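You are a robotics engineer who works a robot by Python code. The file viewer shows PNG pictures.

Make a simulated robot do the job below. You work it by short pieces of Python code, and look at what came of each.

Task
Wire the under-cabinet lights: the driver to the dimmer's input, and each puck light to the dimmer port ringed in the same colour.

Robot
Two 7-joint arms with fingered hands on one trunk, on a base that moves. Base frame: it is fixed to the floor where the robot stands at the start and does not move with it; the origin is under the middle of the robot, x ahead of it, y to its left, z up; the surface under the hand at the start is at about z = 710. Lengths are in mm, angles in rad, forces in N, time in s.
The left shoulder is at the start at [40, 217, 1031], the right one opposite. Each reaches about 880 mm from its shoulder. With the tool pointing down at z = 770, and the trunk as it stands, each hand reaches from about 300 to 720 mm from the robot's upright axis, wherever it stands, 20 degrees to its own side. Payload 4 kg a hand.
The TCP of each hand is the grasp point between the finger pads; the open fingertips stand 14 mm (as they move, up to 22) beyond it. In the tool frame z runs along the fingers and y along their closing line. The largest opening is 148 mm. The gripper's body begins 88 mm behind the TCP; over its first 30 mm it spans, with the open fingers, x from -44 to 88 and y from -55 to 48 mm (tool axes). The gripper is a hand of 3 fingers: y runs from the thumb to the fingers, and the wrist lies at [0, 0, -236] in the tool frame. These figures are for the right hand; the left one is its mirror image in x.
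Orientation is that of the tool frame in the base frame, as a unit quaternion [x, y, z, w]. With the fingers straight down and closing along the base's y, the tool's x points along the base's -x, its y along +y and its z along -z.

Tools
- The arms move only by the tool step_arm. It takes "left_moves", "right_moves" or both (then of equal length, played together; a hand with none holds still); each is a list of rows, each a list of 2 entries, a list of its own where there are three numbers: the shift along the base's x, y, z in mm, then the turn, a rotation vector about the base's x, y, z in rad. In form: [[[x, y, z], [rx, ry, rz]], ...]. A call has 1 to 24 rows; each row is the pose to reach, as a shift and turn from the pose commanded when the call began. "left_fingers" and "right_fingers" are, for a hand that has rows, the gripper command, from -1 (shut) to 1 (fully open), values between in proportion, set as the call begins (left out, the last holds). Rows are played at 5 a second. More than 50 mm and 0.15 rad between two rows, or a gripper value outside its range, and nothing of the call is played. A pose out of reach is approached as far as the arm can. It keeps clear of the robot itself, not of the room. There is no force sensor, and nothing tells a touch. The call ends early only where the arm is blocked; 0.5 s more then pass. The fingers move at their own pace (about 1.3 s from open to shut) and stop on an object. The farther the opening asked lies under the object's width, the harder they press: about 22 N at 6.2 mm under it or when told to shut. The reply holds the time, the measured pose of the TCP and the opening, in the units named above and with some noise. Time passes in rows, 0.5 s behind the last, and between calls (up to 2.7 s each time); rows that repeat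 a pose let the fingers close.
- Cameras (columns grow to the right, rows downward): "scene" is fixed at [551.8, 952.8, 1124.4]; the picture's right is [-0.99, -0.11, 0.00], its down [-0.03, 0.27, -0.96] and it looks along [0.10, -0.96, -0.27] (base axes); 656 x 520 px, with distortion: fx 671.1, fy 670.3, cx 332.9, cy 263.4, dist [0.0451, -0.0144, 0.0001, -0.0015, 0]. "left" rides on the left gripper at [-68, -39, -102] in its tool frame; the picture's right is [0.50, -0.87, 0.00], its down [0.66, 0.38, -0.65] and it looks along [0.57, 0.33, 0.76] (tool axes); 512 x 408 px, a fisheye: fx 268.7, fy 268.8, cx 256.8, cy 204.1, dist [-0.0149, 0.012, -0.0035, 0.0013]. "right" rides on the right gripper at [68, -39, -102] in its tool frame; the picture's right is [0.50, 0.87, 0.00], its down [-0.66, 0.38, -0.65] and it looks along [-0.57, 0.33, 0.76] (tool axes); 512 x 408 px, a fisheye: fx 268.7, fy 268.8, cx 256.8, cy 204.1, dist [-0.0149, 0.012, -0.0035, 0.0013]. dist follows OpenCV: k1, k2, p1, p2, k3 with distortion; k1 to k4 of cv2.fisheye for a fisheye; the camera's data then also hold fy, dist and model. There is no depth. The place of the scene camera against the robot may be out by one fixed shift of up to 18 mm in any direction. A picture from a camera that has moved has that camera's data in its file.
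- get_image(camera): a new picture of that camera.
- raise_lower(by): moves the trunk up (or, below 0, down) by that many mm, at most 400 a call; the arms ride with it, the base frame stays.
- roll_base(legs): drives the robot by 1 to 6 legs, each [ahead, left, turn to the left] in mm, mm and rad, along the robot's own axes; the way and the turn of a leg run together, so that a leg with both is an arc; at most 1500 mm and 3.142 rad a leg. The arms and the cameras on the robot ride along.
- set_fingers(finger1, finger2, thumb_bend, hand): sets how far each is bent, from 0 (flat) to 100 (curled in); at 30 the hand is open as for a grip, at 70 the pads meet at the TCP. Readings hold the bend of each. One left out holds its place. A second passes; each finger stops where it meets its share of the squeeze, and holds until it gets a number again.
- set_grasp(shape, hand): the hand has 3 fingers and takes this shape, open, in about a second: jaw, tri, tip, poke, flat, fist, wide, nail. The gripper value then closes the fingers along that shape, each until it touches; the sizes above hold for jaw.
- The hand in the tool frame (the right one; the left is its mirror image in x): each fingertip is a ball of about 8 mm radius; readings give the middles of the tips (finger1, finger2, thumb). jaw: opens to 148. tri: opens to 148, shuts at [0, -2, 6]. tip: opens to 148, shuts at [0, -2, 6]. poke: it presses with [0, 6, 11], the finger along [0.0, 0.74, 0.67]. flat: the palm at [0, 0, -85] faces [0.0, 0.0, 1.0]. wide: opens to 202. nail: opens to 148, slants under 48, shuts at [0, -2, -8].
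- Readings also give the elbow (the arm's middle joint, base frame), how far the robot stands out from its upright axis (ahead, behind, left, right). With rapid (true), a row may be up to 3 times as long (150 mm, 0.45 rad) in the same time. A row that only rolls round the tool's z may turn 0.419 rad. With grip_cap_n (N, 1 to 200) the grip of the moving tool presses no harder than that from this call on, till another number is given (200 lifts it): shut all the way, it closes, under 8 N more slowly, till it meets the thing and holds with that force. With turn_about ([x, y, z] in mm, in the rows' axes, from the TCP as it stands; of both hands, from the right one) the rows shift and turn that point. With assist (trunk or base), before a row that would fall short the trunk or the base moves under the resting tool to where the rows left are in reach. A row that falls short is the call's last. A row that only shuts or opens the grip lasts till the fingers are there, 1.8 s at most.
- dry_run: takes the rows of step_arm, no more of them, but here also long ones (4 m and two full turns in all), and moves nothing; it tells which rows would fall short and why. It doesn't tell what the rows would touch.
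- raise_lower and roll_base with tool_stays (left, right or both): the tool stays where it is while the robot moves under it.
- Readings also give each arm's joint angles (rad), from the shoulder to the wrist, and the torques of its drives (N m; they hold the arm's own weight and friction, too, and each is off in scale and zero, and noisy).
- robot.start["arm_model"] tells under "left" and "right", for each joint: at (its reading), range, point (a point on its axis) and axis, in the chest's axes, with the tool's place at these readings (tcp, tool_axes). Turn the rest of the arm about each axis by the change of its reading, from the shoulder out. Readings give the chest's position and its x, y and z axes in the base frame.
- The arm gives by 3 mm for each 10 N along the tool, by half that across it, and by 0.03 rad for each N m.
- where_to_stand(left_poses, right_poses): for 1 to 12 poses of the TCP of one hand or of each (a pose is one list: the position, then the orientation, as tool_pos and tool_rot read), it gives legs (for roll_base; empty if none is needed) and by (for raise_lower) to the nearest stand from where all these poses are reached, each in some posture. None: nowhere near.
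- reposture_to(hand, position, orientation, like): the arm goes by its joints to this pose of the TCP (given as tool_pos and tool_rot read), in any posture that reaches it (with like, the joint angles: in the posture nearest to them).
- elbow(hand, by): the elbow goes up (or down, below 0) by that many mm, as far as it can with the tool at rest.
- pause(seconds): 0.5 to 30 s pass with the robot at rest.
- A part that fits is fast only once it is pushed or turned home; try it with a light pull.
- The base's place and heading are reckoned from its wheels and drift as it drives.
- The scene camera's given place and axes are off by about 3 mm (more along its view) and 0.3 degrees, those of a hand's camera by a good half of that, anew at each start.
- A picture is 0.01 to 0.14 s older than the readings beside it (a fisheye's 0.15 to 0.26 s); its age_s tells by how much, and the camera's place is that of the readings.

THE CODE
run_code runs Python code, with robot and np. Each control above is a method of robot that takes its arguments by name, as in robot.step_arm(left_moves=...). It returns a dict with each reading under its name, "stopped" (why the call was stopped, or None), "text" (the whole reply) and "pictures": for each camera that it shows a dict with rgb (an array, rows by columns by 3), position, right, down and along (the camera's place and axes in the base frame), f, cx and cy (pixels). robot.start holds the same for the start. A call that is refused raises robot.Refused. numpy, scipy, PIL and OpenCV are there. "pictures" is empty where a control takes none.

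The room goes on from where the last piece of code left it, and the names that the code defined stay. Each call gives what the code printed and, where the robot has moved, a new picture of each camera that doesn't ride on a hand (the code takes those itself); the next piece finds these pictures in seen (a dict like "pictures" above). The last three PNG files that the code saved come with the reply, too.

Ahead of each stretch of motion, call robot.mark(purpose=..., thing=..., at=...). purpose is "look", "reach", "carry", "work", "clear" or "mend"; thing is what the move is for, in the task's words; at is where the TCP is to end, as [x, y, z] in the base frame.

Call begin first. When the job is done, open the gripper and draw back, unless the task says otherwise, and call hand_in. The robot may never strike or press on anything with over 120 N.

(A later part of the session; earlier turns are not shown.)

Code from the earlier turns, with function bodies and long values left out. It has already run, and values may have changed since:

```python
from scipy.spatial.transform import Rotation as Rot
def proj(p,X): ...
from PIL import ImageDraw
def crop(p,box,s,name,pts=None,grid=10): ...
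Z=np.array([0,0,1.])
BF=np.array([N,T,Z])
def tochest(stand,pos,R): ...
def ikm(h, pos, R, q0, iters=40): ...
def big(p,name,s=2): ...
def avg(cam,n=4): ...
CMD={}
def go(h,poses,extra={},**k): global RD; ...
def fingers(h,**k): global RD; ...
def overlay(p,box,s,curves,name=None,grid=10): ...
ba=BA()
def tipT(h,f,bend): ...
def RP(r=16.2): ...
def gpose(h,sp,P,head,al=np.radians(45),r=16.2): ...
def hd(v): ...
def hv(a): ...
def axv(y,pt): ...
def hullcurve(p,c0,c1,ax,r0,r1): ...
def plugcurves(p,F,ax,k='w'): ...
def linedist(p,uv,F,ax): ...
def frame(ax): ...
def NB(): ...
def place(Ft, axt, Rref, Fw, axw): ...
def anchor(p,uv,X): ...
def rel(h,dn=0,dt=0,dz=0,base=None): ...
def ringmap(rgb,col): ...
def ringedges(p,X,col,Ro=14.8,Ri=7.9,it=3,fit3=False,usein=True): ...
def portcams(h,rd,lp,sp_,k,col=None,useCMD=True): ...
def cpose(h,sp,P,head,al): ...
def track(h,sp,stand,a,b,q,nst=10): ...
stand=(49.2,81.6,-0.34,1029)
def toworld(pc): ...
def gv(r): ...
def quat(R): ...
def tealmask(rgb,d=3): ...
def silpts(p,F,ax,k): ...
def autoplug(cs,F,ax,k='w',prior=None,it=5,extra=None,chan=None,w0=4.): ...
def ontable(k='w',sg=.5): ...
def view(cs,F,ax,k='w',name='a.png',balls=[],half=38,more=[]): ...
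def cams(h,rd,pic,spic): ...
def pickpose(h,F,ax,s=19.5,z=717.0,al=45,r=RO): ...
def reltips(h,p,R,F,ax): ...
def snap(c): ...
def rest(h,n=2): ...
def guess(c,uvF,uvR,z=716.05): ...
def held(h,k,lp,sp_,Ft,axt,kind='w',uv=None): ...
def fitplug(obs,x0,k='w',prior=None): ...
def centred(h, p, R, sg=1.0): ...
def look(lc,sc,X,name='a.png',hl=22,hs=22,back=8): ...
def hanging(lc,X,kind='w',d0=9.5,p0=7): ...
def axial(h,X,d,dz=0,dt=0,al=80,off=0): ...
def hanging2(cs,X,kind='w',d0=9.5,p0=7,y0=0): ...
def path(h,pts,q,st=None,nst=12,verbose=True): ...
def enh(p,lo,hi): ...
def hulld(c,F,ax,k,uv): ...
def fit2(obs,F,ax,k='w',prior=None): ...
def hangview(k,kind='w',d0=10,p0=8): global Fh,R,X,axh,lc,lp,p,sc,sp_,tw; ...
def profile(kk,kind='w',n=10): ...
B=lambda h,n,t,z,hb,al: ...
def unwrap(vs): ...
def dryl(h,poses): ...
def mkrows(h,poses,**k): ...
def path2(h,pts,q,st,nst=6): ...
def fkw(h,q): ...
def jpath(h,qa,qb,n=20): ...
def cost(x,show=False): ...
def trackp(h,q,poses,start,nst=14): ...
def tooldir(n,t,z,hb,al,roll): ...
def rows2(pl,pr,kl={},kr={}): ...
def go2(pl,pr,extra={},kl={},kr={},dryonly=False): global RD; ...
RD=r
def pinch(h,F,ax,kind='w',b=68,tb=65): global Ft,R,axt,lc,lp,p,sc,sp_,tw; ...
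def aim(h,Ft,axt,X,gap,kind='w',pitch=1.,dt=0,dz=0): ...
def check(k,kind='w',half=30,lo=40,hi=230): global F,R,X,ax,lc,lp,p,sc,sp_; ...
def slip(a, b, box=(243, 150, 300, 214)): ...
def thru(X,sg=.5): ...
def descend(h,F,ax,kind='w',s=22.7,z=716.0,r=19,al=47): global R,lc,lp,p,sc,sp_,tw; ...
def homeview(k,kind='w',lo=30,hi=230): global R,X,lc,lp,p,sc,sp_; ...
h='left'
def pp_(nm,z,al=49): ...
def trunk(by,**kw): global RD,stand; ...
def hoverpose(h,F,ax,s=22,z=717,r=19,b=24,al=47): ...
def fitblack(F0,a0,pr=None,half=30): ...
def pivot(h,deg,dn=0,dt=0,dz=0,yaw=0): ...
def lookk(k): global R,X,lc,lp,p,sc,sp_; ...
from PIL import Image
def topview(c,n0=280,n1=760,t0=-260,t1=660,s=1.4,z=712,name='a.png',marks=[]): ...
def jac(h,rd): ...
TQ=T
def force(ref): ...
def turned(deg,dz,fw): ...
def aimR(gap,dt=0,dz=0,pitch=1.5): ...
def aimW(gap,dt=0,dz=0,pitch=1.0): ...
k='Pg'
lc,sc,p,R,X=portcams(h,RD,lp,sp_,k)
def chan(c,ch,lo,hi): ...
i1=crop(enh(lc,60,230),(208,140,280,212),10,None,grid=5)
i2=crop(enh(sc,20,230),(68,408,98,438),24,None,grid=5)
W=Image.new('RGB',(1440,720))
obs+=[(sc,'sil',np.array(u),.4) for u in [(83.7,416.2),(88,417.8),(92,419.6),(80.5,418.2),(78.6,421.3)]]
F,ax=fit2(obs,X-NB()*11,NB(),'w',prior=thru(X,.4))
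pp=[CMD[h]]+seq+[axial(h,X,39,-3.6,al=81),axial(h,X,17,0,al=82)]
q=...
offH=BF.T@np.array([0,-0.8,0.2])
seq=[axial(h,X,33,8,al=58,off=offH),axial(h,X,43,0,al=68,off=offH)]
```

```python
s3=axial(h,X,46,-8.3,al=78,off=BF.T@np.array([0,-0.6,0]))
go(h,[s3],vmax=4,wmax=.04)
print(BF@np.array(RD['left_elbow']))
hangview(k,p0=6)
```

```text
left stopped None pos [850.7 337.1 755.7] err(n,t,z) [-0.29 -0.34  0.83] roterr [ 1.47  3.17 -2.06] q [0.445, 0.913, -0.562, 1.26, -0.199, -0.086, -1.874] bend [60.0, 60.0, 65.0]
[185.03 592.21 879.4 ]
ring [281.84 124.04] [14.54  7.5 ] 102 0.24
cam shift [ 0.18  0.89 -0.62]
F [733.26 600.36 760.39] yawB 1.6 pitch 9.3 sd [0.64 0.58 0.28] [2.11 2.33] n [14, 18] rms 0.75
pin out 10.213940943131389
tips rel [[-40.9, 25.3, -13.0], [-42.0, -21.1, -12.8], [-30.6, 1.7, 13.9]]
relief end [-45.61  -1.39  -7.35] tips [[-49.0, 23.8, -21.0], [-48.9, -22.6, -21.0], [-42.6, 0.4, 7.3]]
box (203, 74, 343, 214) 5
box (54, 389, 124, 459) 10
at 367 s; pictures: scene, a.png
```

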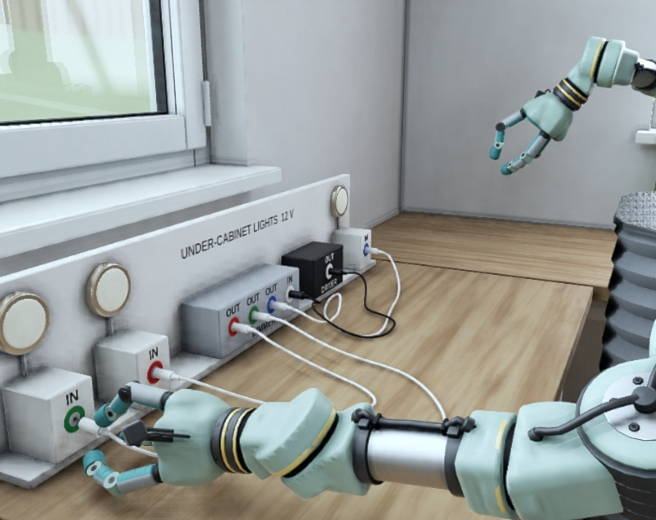

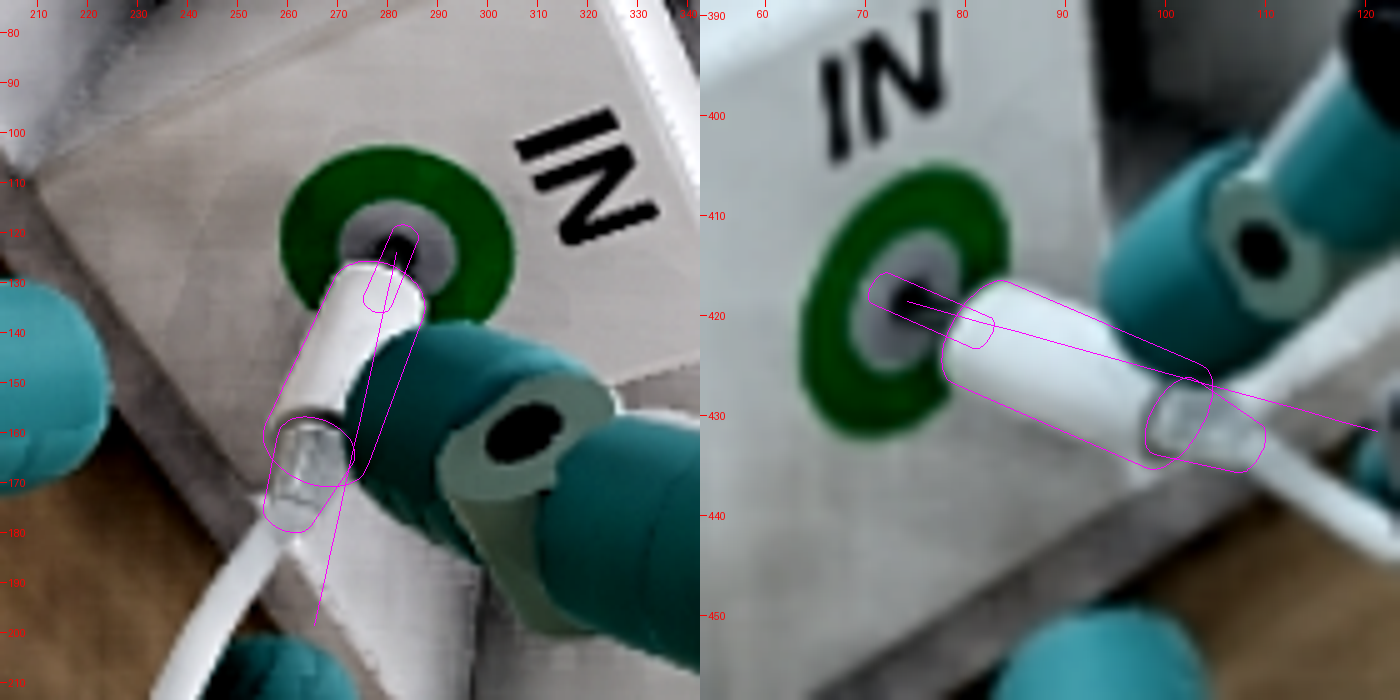

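```python
fingers(h,finger1=70,finger2=70,thumb_bend=67.6)
hangview(k,p0=6)
```

```text
[69.0, 69.0, 67.0] [[-7.6, 4.3, 7.0], [7.6, 4.6, 7.1], [-0.9, -14.2, 5.5]] None
ring [281.11 123.58] [14.56  7.55] 110 0.23
cam shift [ 0.13  0.51 -0.27]
F [733.21 600.36 760.42] yawB 1.6 pitch 8.8 sd [0.67 0.59 0.29] [2.17 2.36] n [14, 13] rms 0.62
pin out 10.255495357454537
tips rel [[-37.0, 8.8, -5.5], [-37.4, -6.4, -5.8], [-31.9, 2.0, 12.3]]
relief end [-45.71  -1.35  -6.99] tips [[-46.0, 7.4, -12.6], [-46.0, -7.8, -12.9], [-43.6, 0.7, 5.8]]
box (203, 73, 343, 213) 5
box (54, 389, 124, 459) 10
at 369 s; pictures: scene, a.png
```

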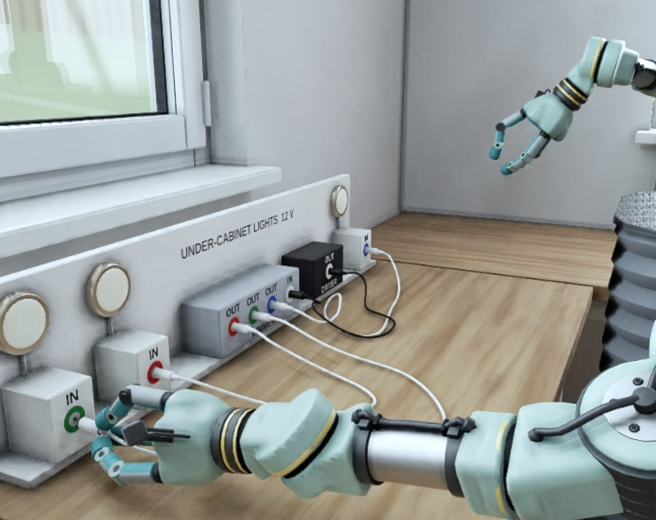

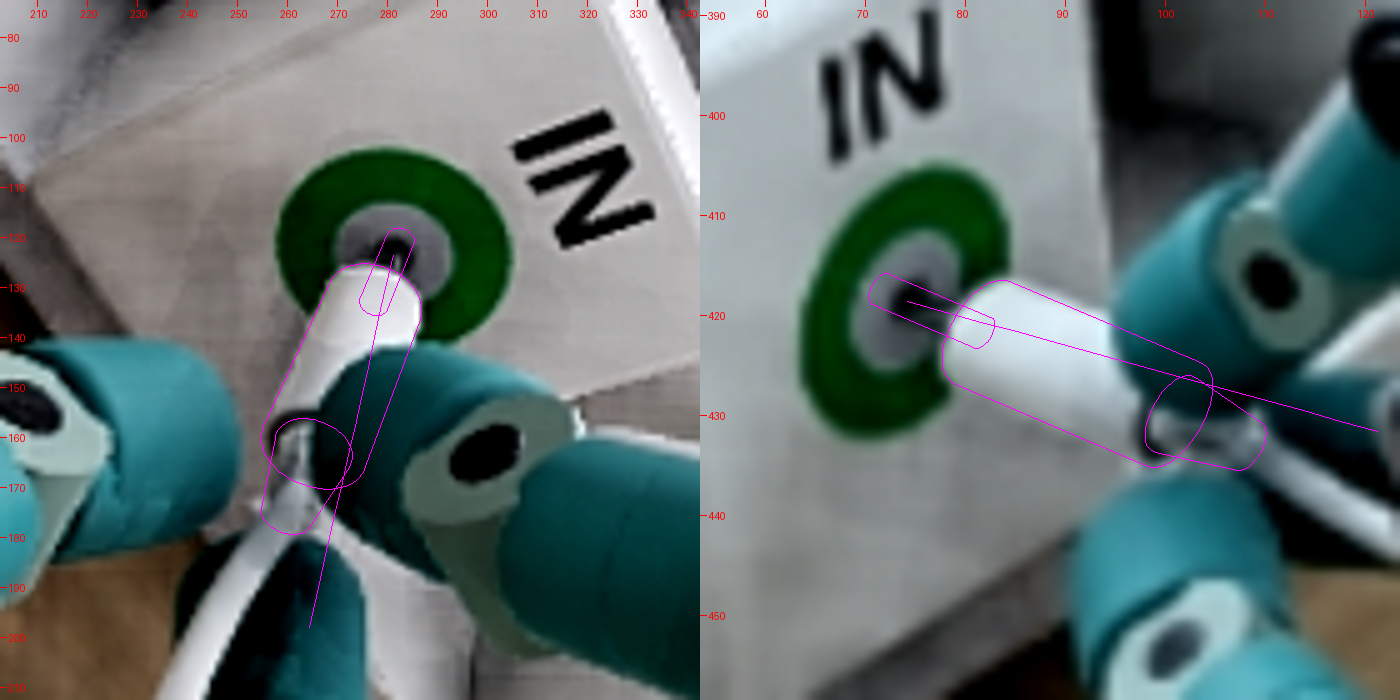

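```python
TQ['free']=RD[h+'_joint torques']
offH=BF.T@np.array([0,-0.6,0])
p1=axial(h,X,39.5,-3.4,al=81,off=offH); p2=axial(h,X,34,-2.7,al=81,off=offH)
robot.mark(purpose='work',thing="push the plug into the green puck light's port",at=[float(x) for x in p2[0]])
go(h,[p1,p2],extra={'grip_cap_n':200},vmax=[4,3],wmax=.04)
print(force(TQ['free'])); print(BF@np.array(RD['left_elbow']))
hangview(k,d0=6,p0=2)
```

```text
left stopped None pos [860.9 334.  759.9] err(n,t,z) [-1.58  0.08 -0.27] roterr [ 1.39 -3.45 -1.34] q [0.438, 0.843, -0.464, 1.196, -0.278, -0.005, -1.929] bend [69.0, 70.0, 67.0]
[ 7.9 -0.6 -1.7]
[193.16 575.36 857.2 ]
ring [268.24 136.34] [14.43  7.36] 87 0.27
cam shift [ 0.13  0.48 -0.27]
F [738.6  600.82 761.93] yawB -1.2 pitch 1.4 sd [0.76 0.6  0.3 ] [3.73 3.33] n [11, 11] rms 0.65
pin out 4.752737340391859
tips rel [[-32.0, 7.5, -5.4], [-31.4, -8.5, -6.2], [-28.4, -0.4, 10.6]]
relief end [-40.74   0.83  -0.85] tips [[-36.4, 8.3, -6.2], [-36.2, -7.7, -6.9], [-33.4, 0.3, 9.9]]
box (193, 78, 335, 220) 5
box (49, 386, 119, 456) 10
at 371 s; pictures: scene, a.png
```

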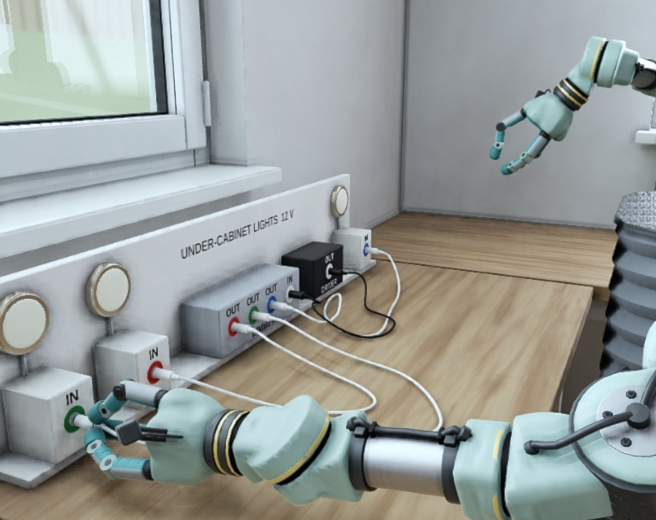

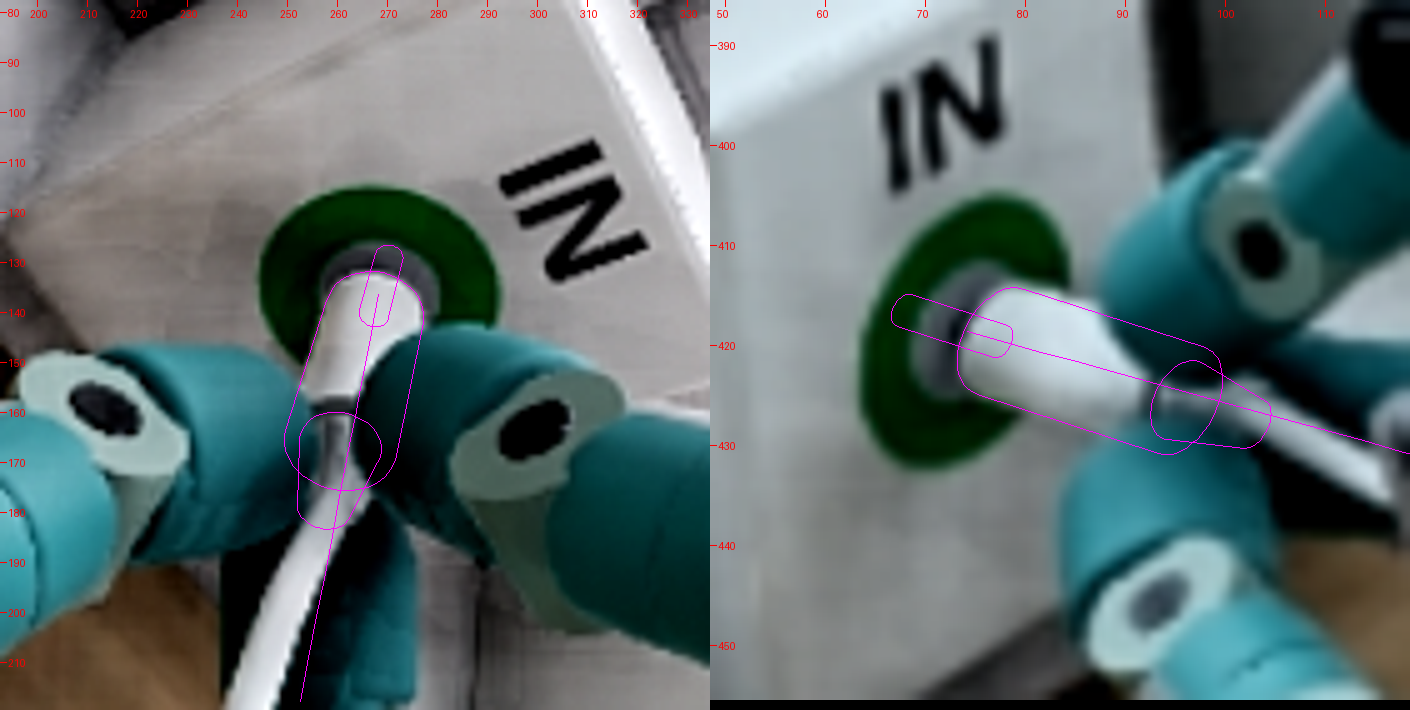

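```python
fingers(h,finger1=71.5,finger2=71.5,thumb_bend=68.4)
p3=axial(h,X,24.5,-1.9,al=81.5,off=BF.T@np.array([0,-0.7,0]))
robot.mark(purpose='work',thing="push the plug into the green puck light's port",at=[float(x) for x in p3[0]])
go(h,[p3],vmax=2.5,wmax=.04)
print(force(TQ['free']))
homeview(k,lo=40)
```

```text
[72.0, 69.0, 70.0] [[-1.1, 8.4, 4.1], [9.1, 3.8, 6.5], [0.3, -9.7, 7.1]] None
left stopped None pos [868.1 331.8 761.9] err(n,t,z) [-3.55  0.46  0.99] roterr [ 2.8   2.41 -2.26] q [0.473, 0.824, -0.478, 1.155, -0.29, 0.009, -1.936] bend [70.0, 69.0, 70.0]
[ 8.8  0.6 -3.8]
ring [264.16 143.64] [14.74  7.4 ] 28 0.15
cam shift [-0.39 -0.07 -0.89]
[[-28.3, 10.9, 2.8], [-26.5, -11.2, -2.9], [-23.9, -1.0, 9.2]]
box (210, 101, 314, 205) 7
box (56, 395, 106, 445) 14
Pg [(-4, 34), (-3, 35), (-2, 52), (-1, 86), (0, 107), (1, 115), (2, 119), (3, 131), (4, 140), (5, 143), (22, 97), (23, 90), (24, 84), (25, 78), (26, 74), (27, 71), (28, 69), (29, 68), (30, 71), (31, 75), (32, 65)]
at 374 s; pictures: scene, a.png
```

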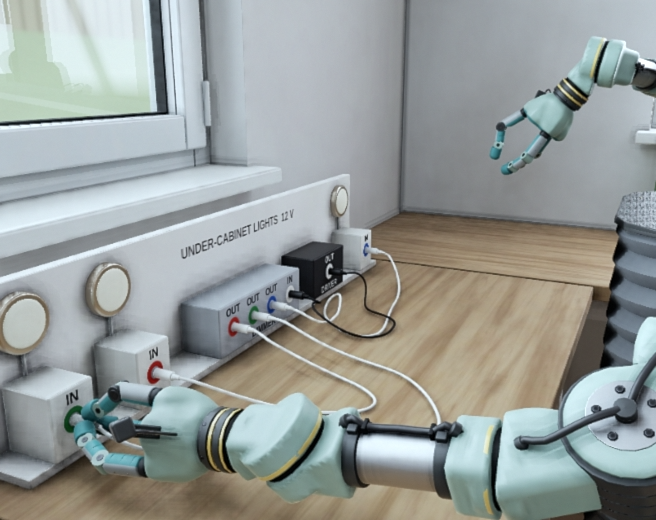

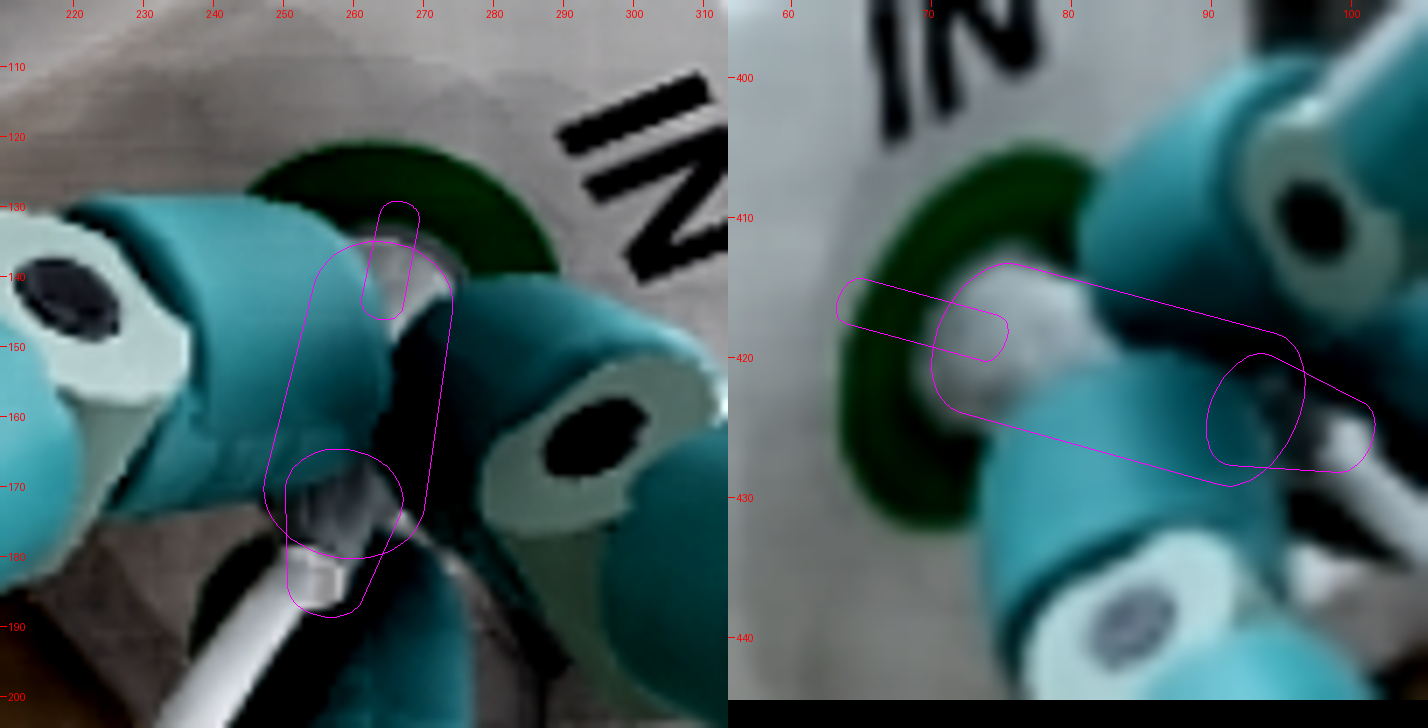

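```python
wd=[axial(h,X,28,-1.5,dt=-0.5,al=81.5),axial(h,X,42,0,al=80),axial(h,X,66,18,al=70),B(h,640,595,835,0,58)]
dryl(h,wd)
robot.mark(purpose='clear',thing="the plug at the green puck light's port",at=[float(x) for x in wd[-1][0]])
go(h,wd,extra={h+'_fingers':gv(22)},vmax=[1.5,8,16,28],wmax=.08)
lp,sp_=rest(h); lp=avg(h,3); sp_=avg('scene',6)
lc,sc,p,R,X=portcams(h,RD,lp,sp_,k)
view([lc,sc],X,NB(),k='w',half=36); profile(k,'w'); big(lp,'b.png')
```

```text
every row is in reach
left stopped None pos [800.5 350.5 845.5] err(n,t,z) [0.02 0.68 0.2 ] roterr [-2.83 -0.85  2.53] q [1.199, 1.328, -1.442, 1.677, 0.874, -0.545, -2.142] bend [63.0, 62.0, 62.0]
ring [239.05 100.21] [14.62  7.14] 116 0.37
cam shift [ 0.26  1.23 -0.19]
box (195, 68, 271, 144) 9
box (51, 390, 111, 450) 12
Pg [(-4, 45), (-3, 45), (-2, 66), (-1, 102), (0, 117), (1, 122), (2, 129), (3, 141), (4, 151), (5, 159), (22, 218), (23, 219), (24, 220), (25, 219), (26, 207), (27, 186), (28, 191), (29, 214), (30, 224), (31, 226), (32, 225)]
at 378 s; pictures: scene, a.png, b.png
```

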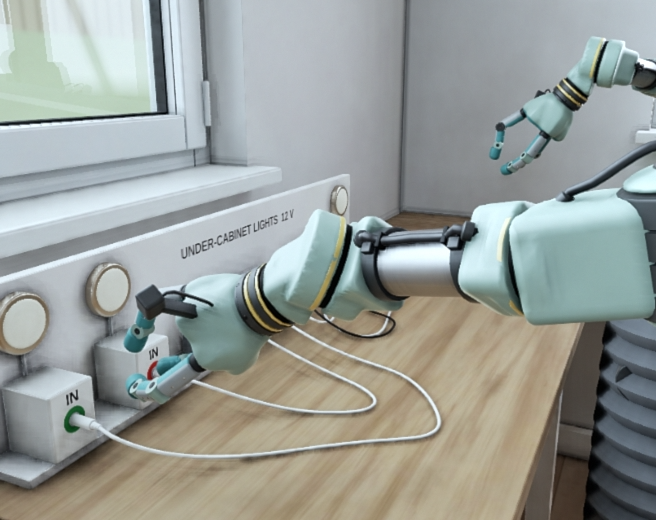

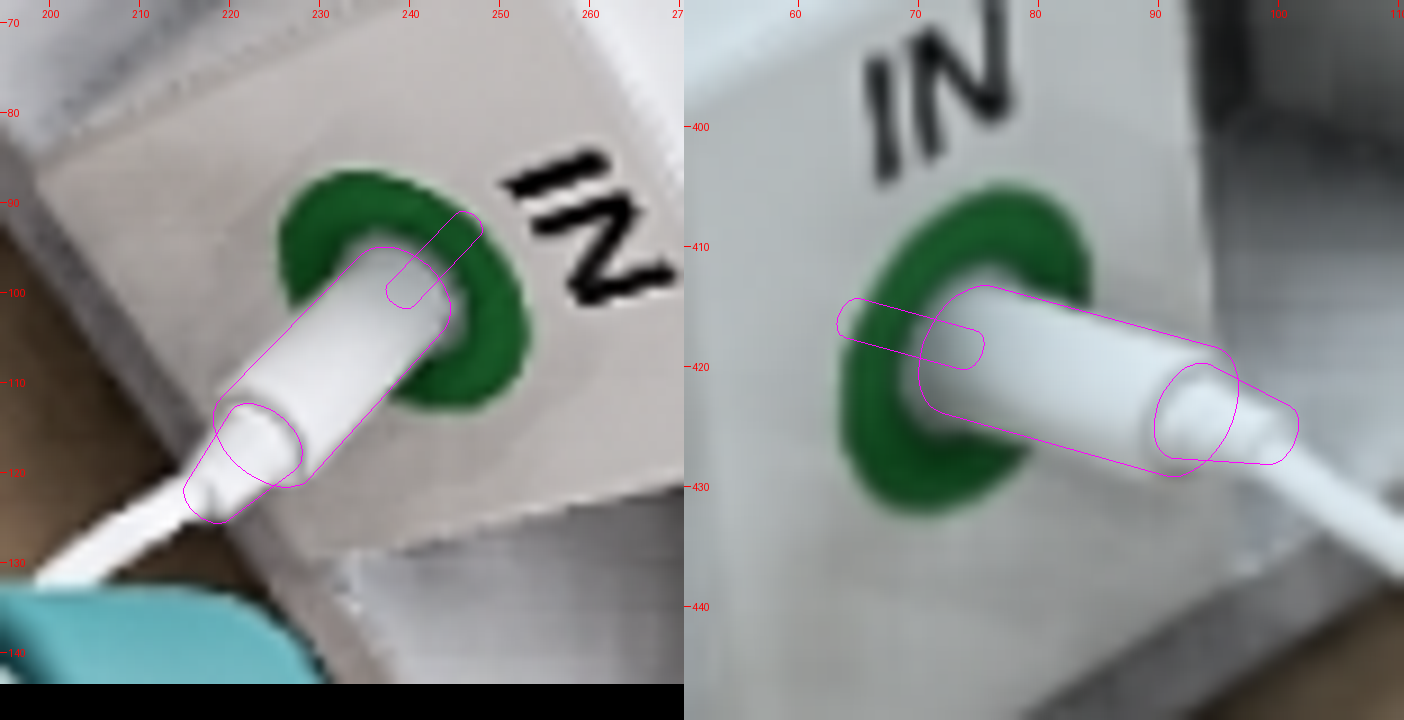

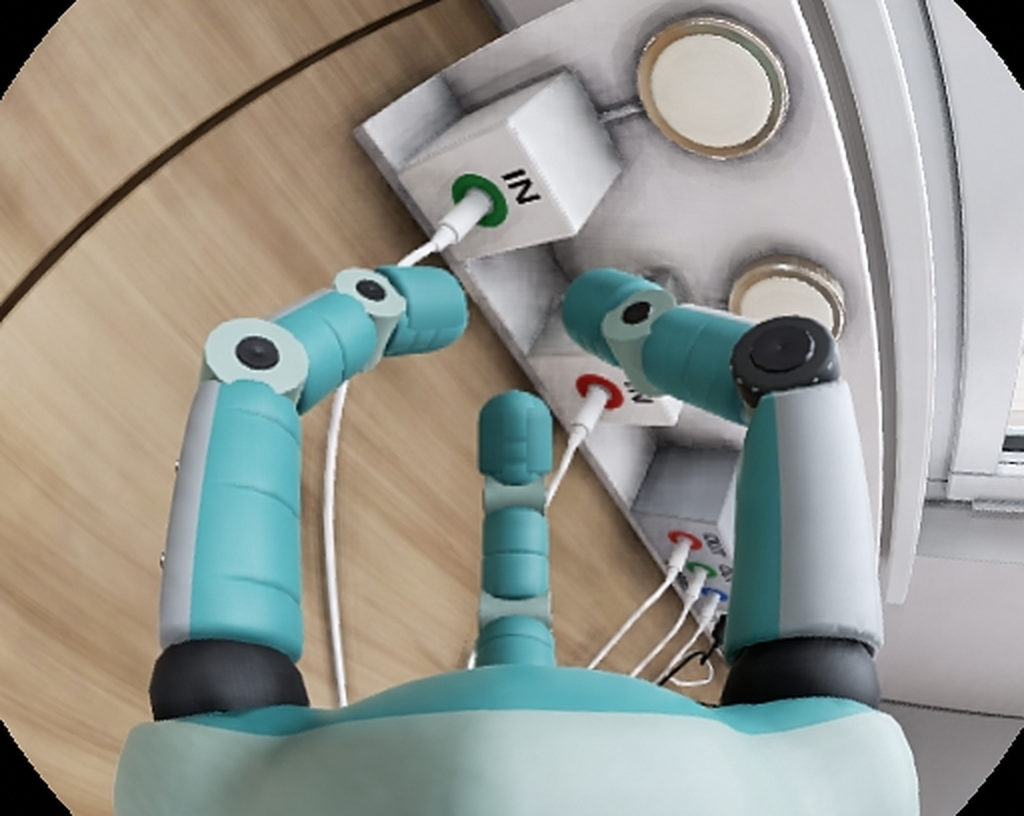

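```python
fin=[B(h,560,545,890,0,50),B(h,450,470,950,0,45)]
dryl(h,fin)
rows=mkrows(h,fin,vmax=[32,32])
robot.mark(purpose='clear',thing='the wired under-cabinet lights',at=[float(x) for x in fin[-1][0]])
RD=robot.step_arm(left_moves=rows,right_moves=[[[0,0,0],[0,0,0]]]*len(rows),left_fingers=1,right_fingers=1); CMD[h]=fin[-1]
print(RD['stopped'],RD['left_gripper_width'],RD['right_gripper_width'])
sp_=avg('scene',10); lp=avg('left',3); rp=avg('right',3)
sc=ba.cam('scene',sp_)
ims=[]
for kk,kind in [('Pg','w'),('Pr','w'),('Dr','w'),('Dg','w'),('Db','w'),('Din','k'),('Drv','k'),('Pb','w')]:
    Xk=ba.point(kk); u=proj(sc,Xk-NB()*12); hp=int(round(34*sc['f']/np.linalg.norm(Xk-sc['position'])))
    box=(int(u[0])-hp,int(u[1])-hp,int(u[0])+hp,int(u[1])+hp); s_=max(1,360//(2*hp))
    im=overlay(sc if kind=='w' else enh(sc,0,170),box,s_,plugcurves(sc,Xk,NB(),kind)); ims.append(im.resize((360,360)))
W=Image.new('RGB',(1440,720))
for i,im in enumerate(ims): W.paste(im,(360*(i%4),360*(i//4)))
W.save('a.png'); big(sp_,'b.png')
W=Image.new('RGB',(2048,816)); W.paste(Image.fromarray(lp['rgb']).resize((1024,816),Image.LANCZOS),(0,0)); W.paste(Image.fromarray(rp['rgb']).resize((1024,816),Image.LANCZOS),(1024,0)); W.save('c.png')
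```

```text
every row is in reach
None 147.5 147.3
at 380 s; pictures: scene, a.png, b.png
```

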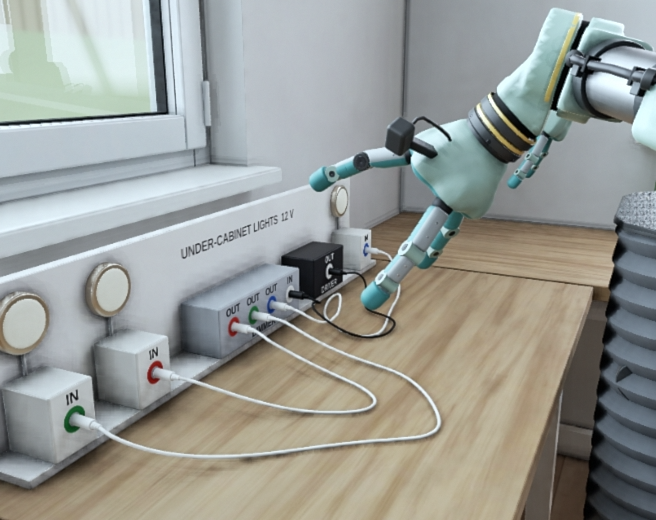

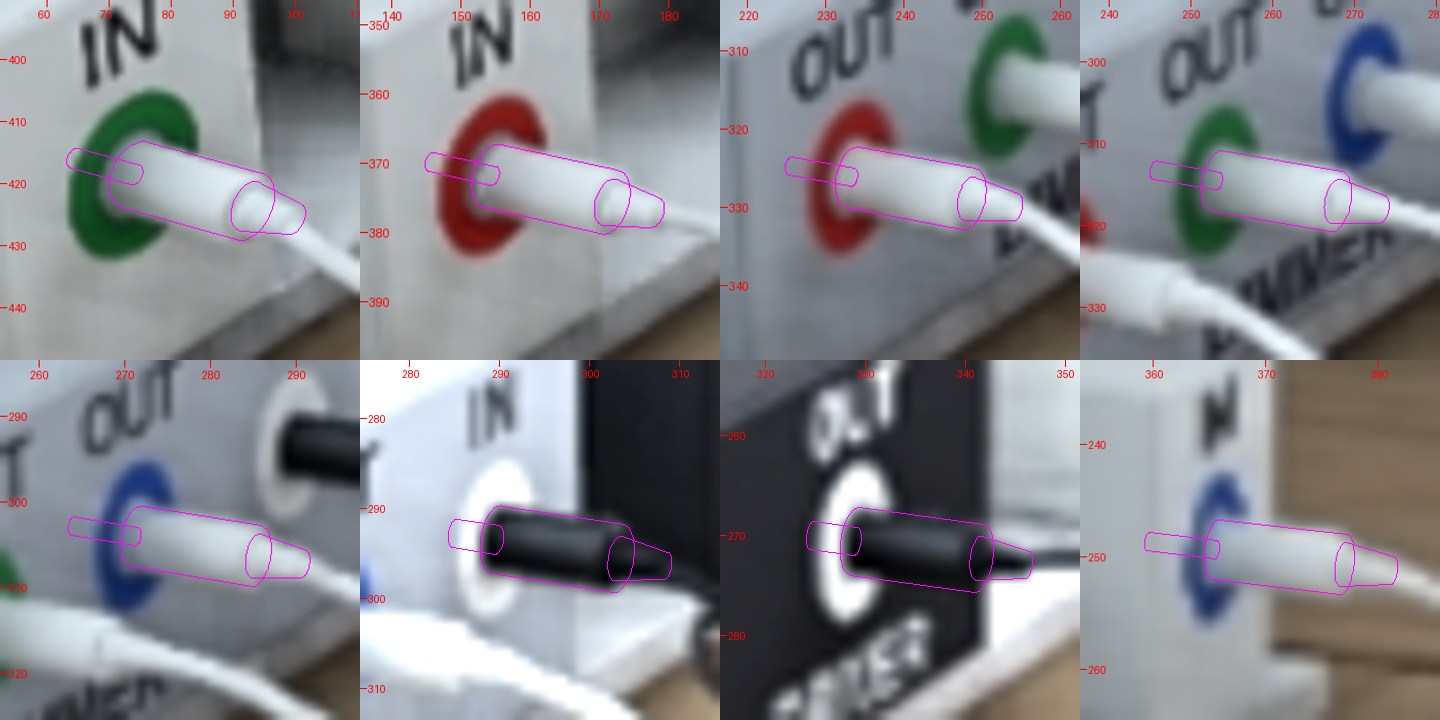

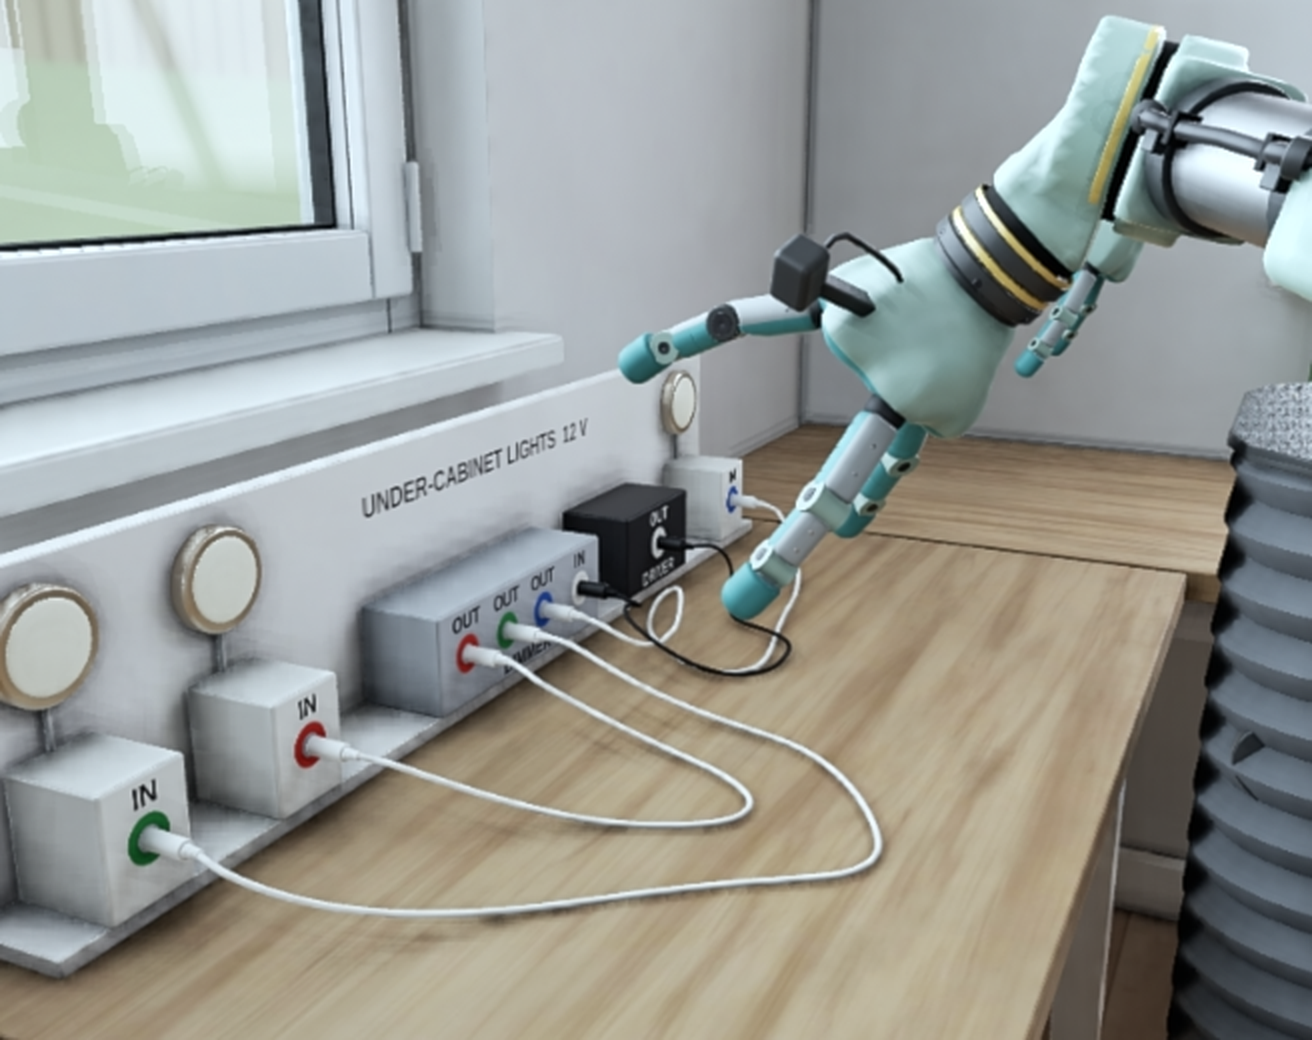

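```python
sp_=avg('scene',14); sc=ba.cam('scene',sp_)
for kk in ['Pg','Pr','Dr','Dg','Db','Pb']: profile(kk,'w')
ims=[]
for kk in ['Pg','Pr','Dr','Dg']:
    Xk=ba.point(kk); u=proj(sc,Xk-NB()*14); hp=int(round(26*sc['f']/np.linalg.norm(Xk-sc['position'])))
    box=(int(u[0])-hp,int(u[1])-hp,int(u[0])+hp,int(u[1])+hp)
    ims.append(crop(enh(sc,40,240),box,20,None,grid=0,pts=[proj(sc,Xk-NB()*s_+Z*8) for s_ in(0,26,36)]).resize((500,500)))
W=Image.new('RGB',(1000,1000))
for i,im in enumerate(ims): W.paste(im,(500*(i%2),500*(i//2)))
W.save('a.png'); big(lp,'b.png'); big(rp,'c.png')
```

```text
Pg [(-4, 47), (-3, 46), (-2, 68), (-1, 104), (0, 119), (1, 124), (2, 131), (3, 140), (4, 149), (5, 156), (22, 221), (23, 223), (24, 225), (25, 225), (26, 210), (27, 184), (28, 189), (29, 214), (30, 223), (31, 225), (32, 225)]
Pr [(-4, 51), (-3, 57), (-2, 72), (-1, 88), (0, 102), (1, 126), (2, 153), (3, 167), (4, 169), (5, 171), (22, 217), (23, 218), (24, 220), (25, 223), (26, 220), (27, 200), (28, 185), (29, 198), (30, 216), (31, 220), (32, 221)]
Dr [(-4, 65), (-3, 58), (-2, 73), (-1, 105), (0, 140), (1, 163), (2, 171), (3, 172), (4, 174), (5, 177), (22, 213), (23, 215), (24, 216), (25, 212), (26, 207), (27, 206), (28, 212), (29, 218), (30, 218), (31, 218), (32, 219)]
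Dg [(-4, 59), (-3, 52), (-2, 63), (-1, 83), (0, 104), (1, 121), (2, 133), (3, 141), (4, 149), (5, 154), (22, 218), (23, 219), (24, 220), (25, 221), (26, 216), (27, 201), (28, 193), (29, 208), (30, 221), (31, 220), (32, 218)]
Db [(-4, 76), (-3, 68), (-2, 80), (-1, 100), (0, 116), (1, 126), (2, 133), (3, 140), (4, 148), (5, 154), (22, 212), (23, 212), (24, 213), (25, 209), (26, 200), (27, 199), (28, 208), (29, 213), (30, 212), (31, 212), (32, 213)]
Pb [(-4, 151), (-3, 123), (-2, 100), (-1, 99), (0, 121), (1, 146), (2, 158), (3, 163), (4, 166), (5, 170), (22, 204), (23, 205), (24, 204), (25, 202), (26, 200), (27, 198), (28, 197), (29, 197), (30, 199), (31, 201), (32, 202)]
at 380 s; pictures: a.png, b.png, c.png
```

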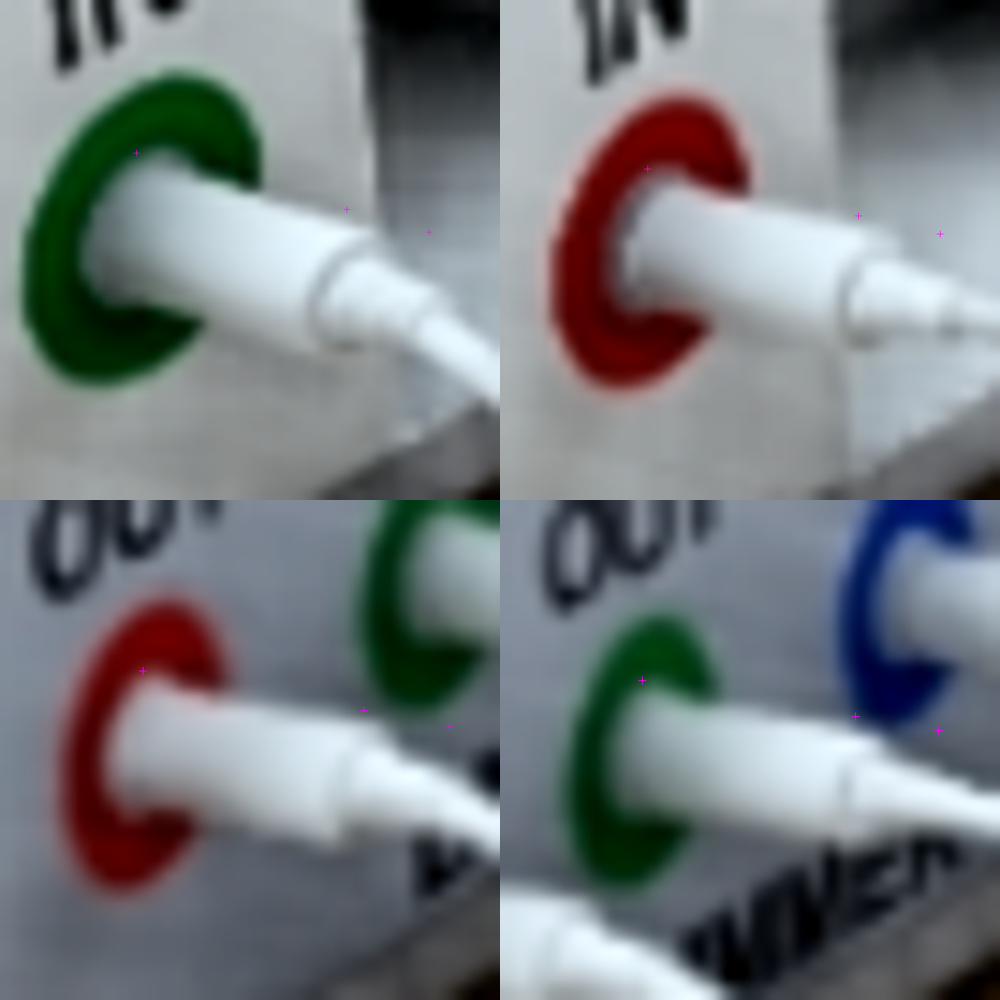

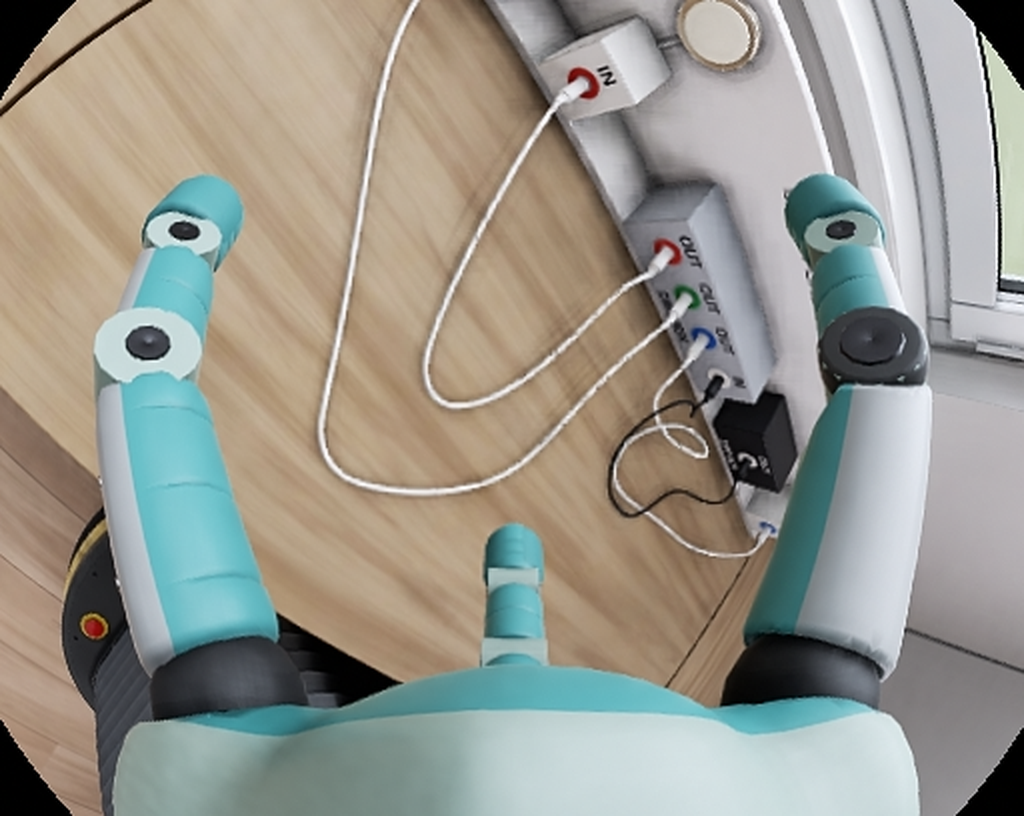

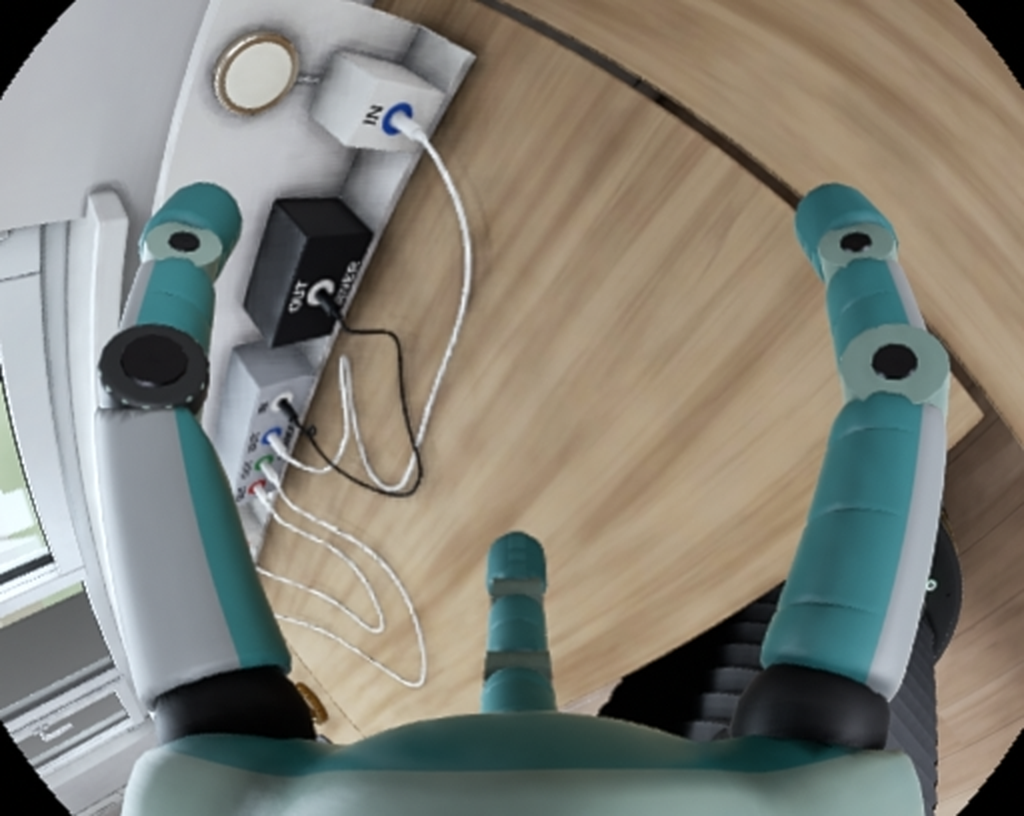

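```python
import os
names=[(n_,v_.get('rgb').shape) for n_,v_ in list(globals().items()) if isinstance(v_,dict) and isinstance(v_.get('rgb'),np.ndarray)]
print(names); print([f for f in os.listdir('.')][:80])
Xk=ba.point('Pr'); u=proj(lc,Xk-NB()*14).round().astype(int); print(np.linalg.norm(Xk-lc['position']))
i1=crop(lc,(u[0]-25,u[1]-25,u[0]+25,u[1]+25),14,None,grid=5)
u=proj(lc,ba.point('Pg')-NB()*14).round().astype(int)
i2=crop(lc,(u[0]-32,u[1]-32,u[0]+32,u[1]+32),11,None,grid=5)
W=Image.new('RGB',(1404,704)); W.paste(i1,(0,0)); W.paste(i2,(700,0)); W.save('a.png')
```

```text
[('c', (520, 656, 3)), ('S', (520, 656, 3)), ('Ll', (408, 512, 3)), ('sp', (520, 656, 3)), ('ct', (408, 512, 3)), ('s1', (520, 656, 3)), ('l1', (408, 512, 3)), ('l2', (408, 512, 3)), ('s2', (520, 656, 3)), ('r2', (408, 512, 3)), ('sc', (520, 656, 3)), ('lc', (408, 512, 3)), ('l3', (408, 512, 3)), ('l4', (408, 512, 3)), ('s4', (520, 656, 3)), ('lp', (408, 512, 3)), ('sp_', (520, 656, 3)), ('l5', (408, 512, 3)), ('s5', (520, 656, 3)), ('l6', (408, 512, 3)), ('s6', (520, 656, 3)), ('l7', (408, 512, 3)), ('s7', (520, 656, 3)), ('l8', (408, 512, 3)), ('s8', (520, 656, 3)), ('l9', (408, 512, 3)), ('s9', (520, 656, 3)), ('rr', (408, 512, 3)), ('r9', (408, 512, 3)), ('l10', (408, 512, 3)), ('s10', (520, 656, 3)), ('l11', (408, 512, 3)), ('s11', (520, 656, 3)), ('l12', (408, 512, 3)), ('s12', (520, 656, 3)), ('l13', (408, 512, 3)), ('s13', (520, 656, 3)), ('l14', (408, 512, 3)), ('s14', (520, 656, 3)), ('l15', (408, 512, 3)), ('l16', (408, 512, 3)), ('s16', (520, 656, 3)), ('l17', (408, 512, 3)), ('s17', (520, 656, 3)), ('l18', (408, 512, 3)), ('s18', (520, 656, 3)), ('l19', (408, 512, 3)), ('s19', (520, 656, 3)), ('l20', (408, 512, 3)), ('s20', (520, 656, 3)), ('l20b', (408, 512, 3)), ('l21', (408, 512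, 3)), ('s21', (520, 656, 3)), ('l22', (408, 512, 3)), ('s22', (520, 656, 3)), ('l23', (408, 512, 3)), ('s23', (520, 656, 3)), ('l23b', (408, 512, 3)), ('l24', (408, 512, 3)), ('s24', (520, 656, 3)), ('l25', (408, 512, 3)), ('s25', (520, 656, 3)), ('l26', (408, 512, 3)), ('s26', (520, 656, 3)), ('l27', (408, 512, 3)), ('s27', (520, 656, 3)), ('l28', (408, 512, 3)), ('s28', (520, 656, 3)), ('l29', (408, 512, 3)), ('s29', (520, 656, 3)), ('l30', (408, 512, 3)), ('s30', (520, 656, 3)), ('l31', (408, 512, 3)), ('s31', (520, 656, 3)), ('l32', (408, 512, 3)), ('s32', (520, 656, 3)), ('l33', (408, 512, 3)), ('s33', (520, 656, 3)), ('l34', (408, 512, 3)), ('s34', (520, 656, 3)), ('l35', (408, 512, 3)), ('s35', (520, 656, 3)), ('l36', (408, 512, 3)), ('s36', (520, 656, 3)), ('l37', (408, 512, 3)), ('s37', (520, 656, 3)), ('l38', (408, 512, 3)), ('s38', (520, 656, 3)), ('lp2', (408, 512, 3)), ('sp2', (520, 656, 3)), ('sp8', (520, 656, 3)), ('scD', (520, 656, 3)), ('scP', (520, 656, 3)), ('rp', (408, 512, 3)), ('rc', (408, 512, 3)), ('lpa', (408, 512, 3)), ('spa', (520, 656, 3)), ('lpA', (408, 512, 3)), ('lpB', (408, 512, 3)), ('lp6', (408, 512, 3)), ('sp6', (520, 656, 3)), ('sc0', (520, 656, 3)), ('sc8', (520, 656, 3))]
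['now.json', '.link', '.new', 'a.png', '.mark', 'c.png', 'scene.png', '.shown', 'printed.txt', 'left.png', 'pics', 'b.png', 'right.png']
309.07430931992064
at 380 s; pictures: a.png
```

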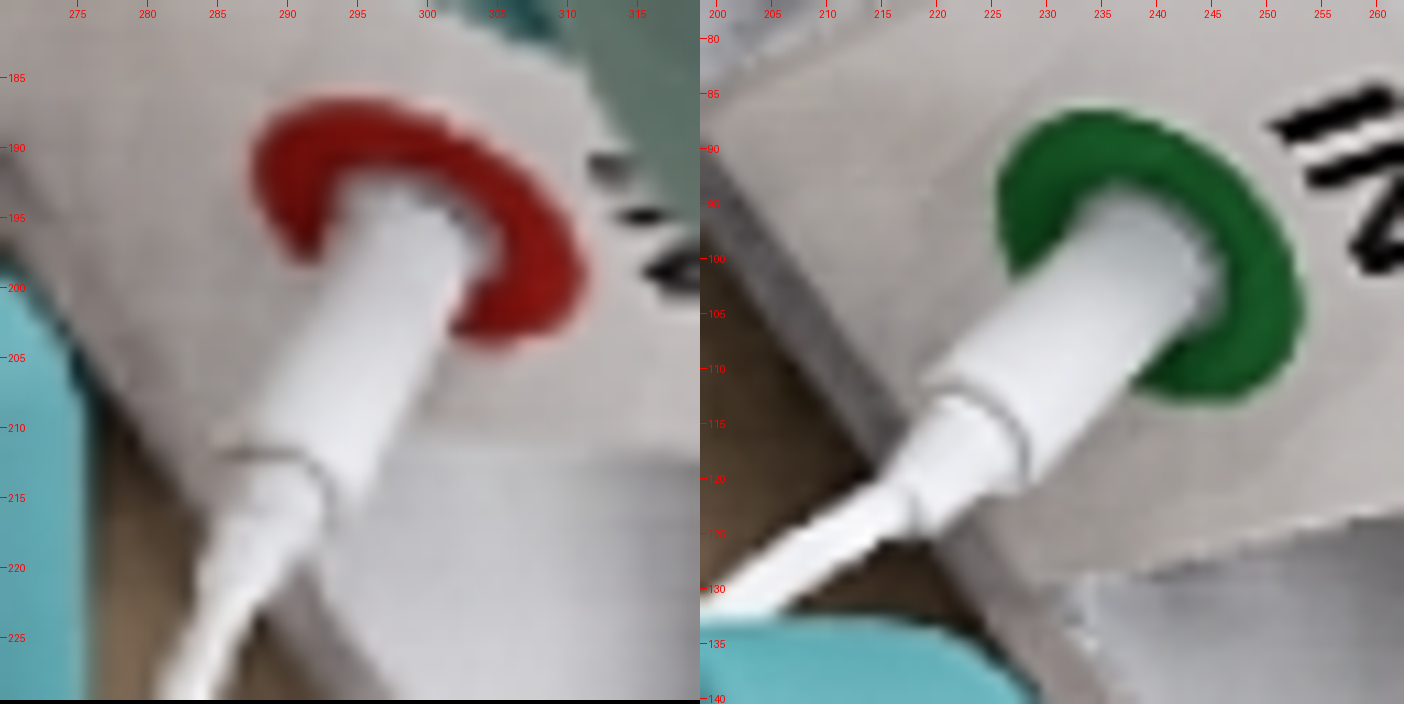

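```python
ims=[]; nm=['s37','s38','sp2','sp8','scD','scP','spa','sp6','sc0','sc8','sp_']
W=Image.new('RGB',(1600,1200))
for i,n_ in enumerate(nm):
    im=crop(enh(globals()[n_],40,240),(143,352,183,392),10,None,grid=0); ImageDraw.Draw(im).text((5,5),n_,fill=(255,0,255)); W.paste(im,(400*(i%4),400*(i//4)))
W.save('a.png')
W=Image.new('RGB',(1600,800))
for i,n_ in enumerate(['l37','l38','lp2','lpa','lpA','lpB','lp6']):
    im=crop(globals()[n_],(160,50,360,250),2,None,grid=0); ImageDraw.Draw(im).text((5,5),n_,fill=(255,0,255)); W.paste(im,(400*(i%4),400*(i//4)))
W.save('b.png')
```

```text
at 380 s; pictures: a.png, b.png
```

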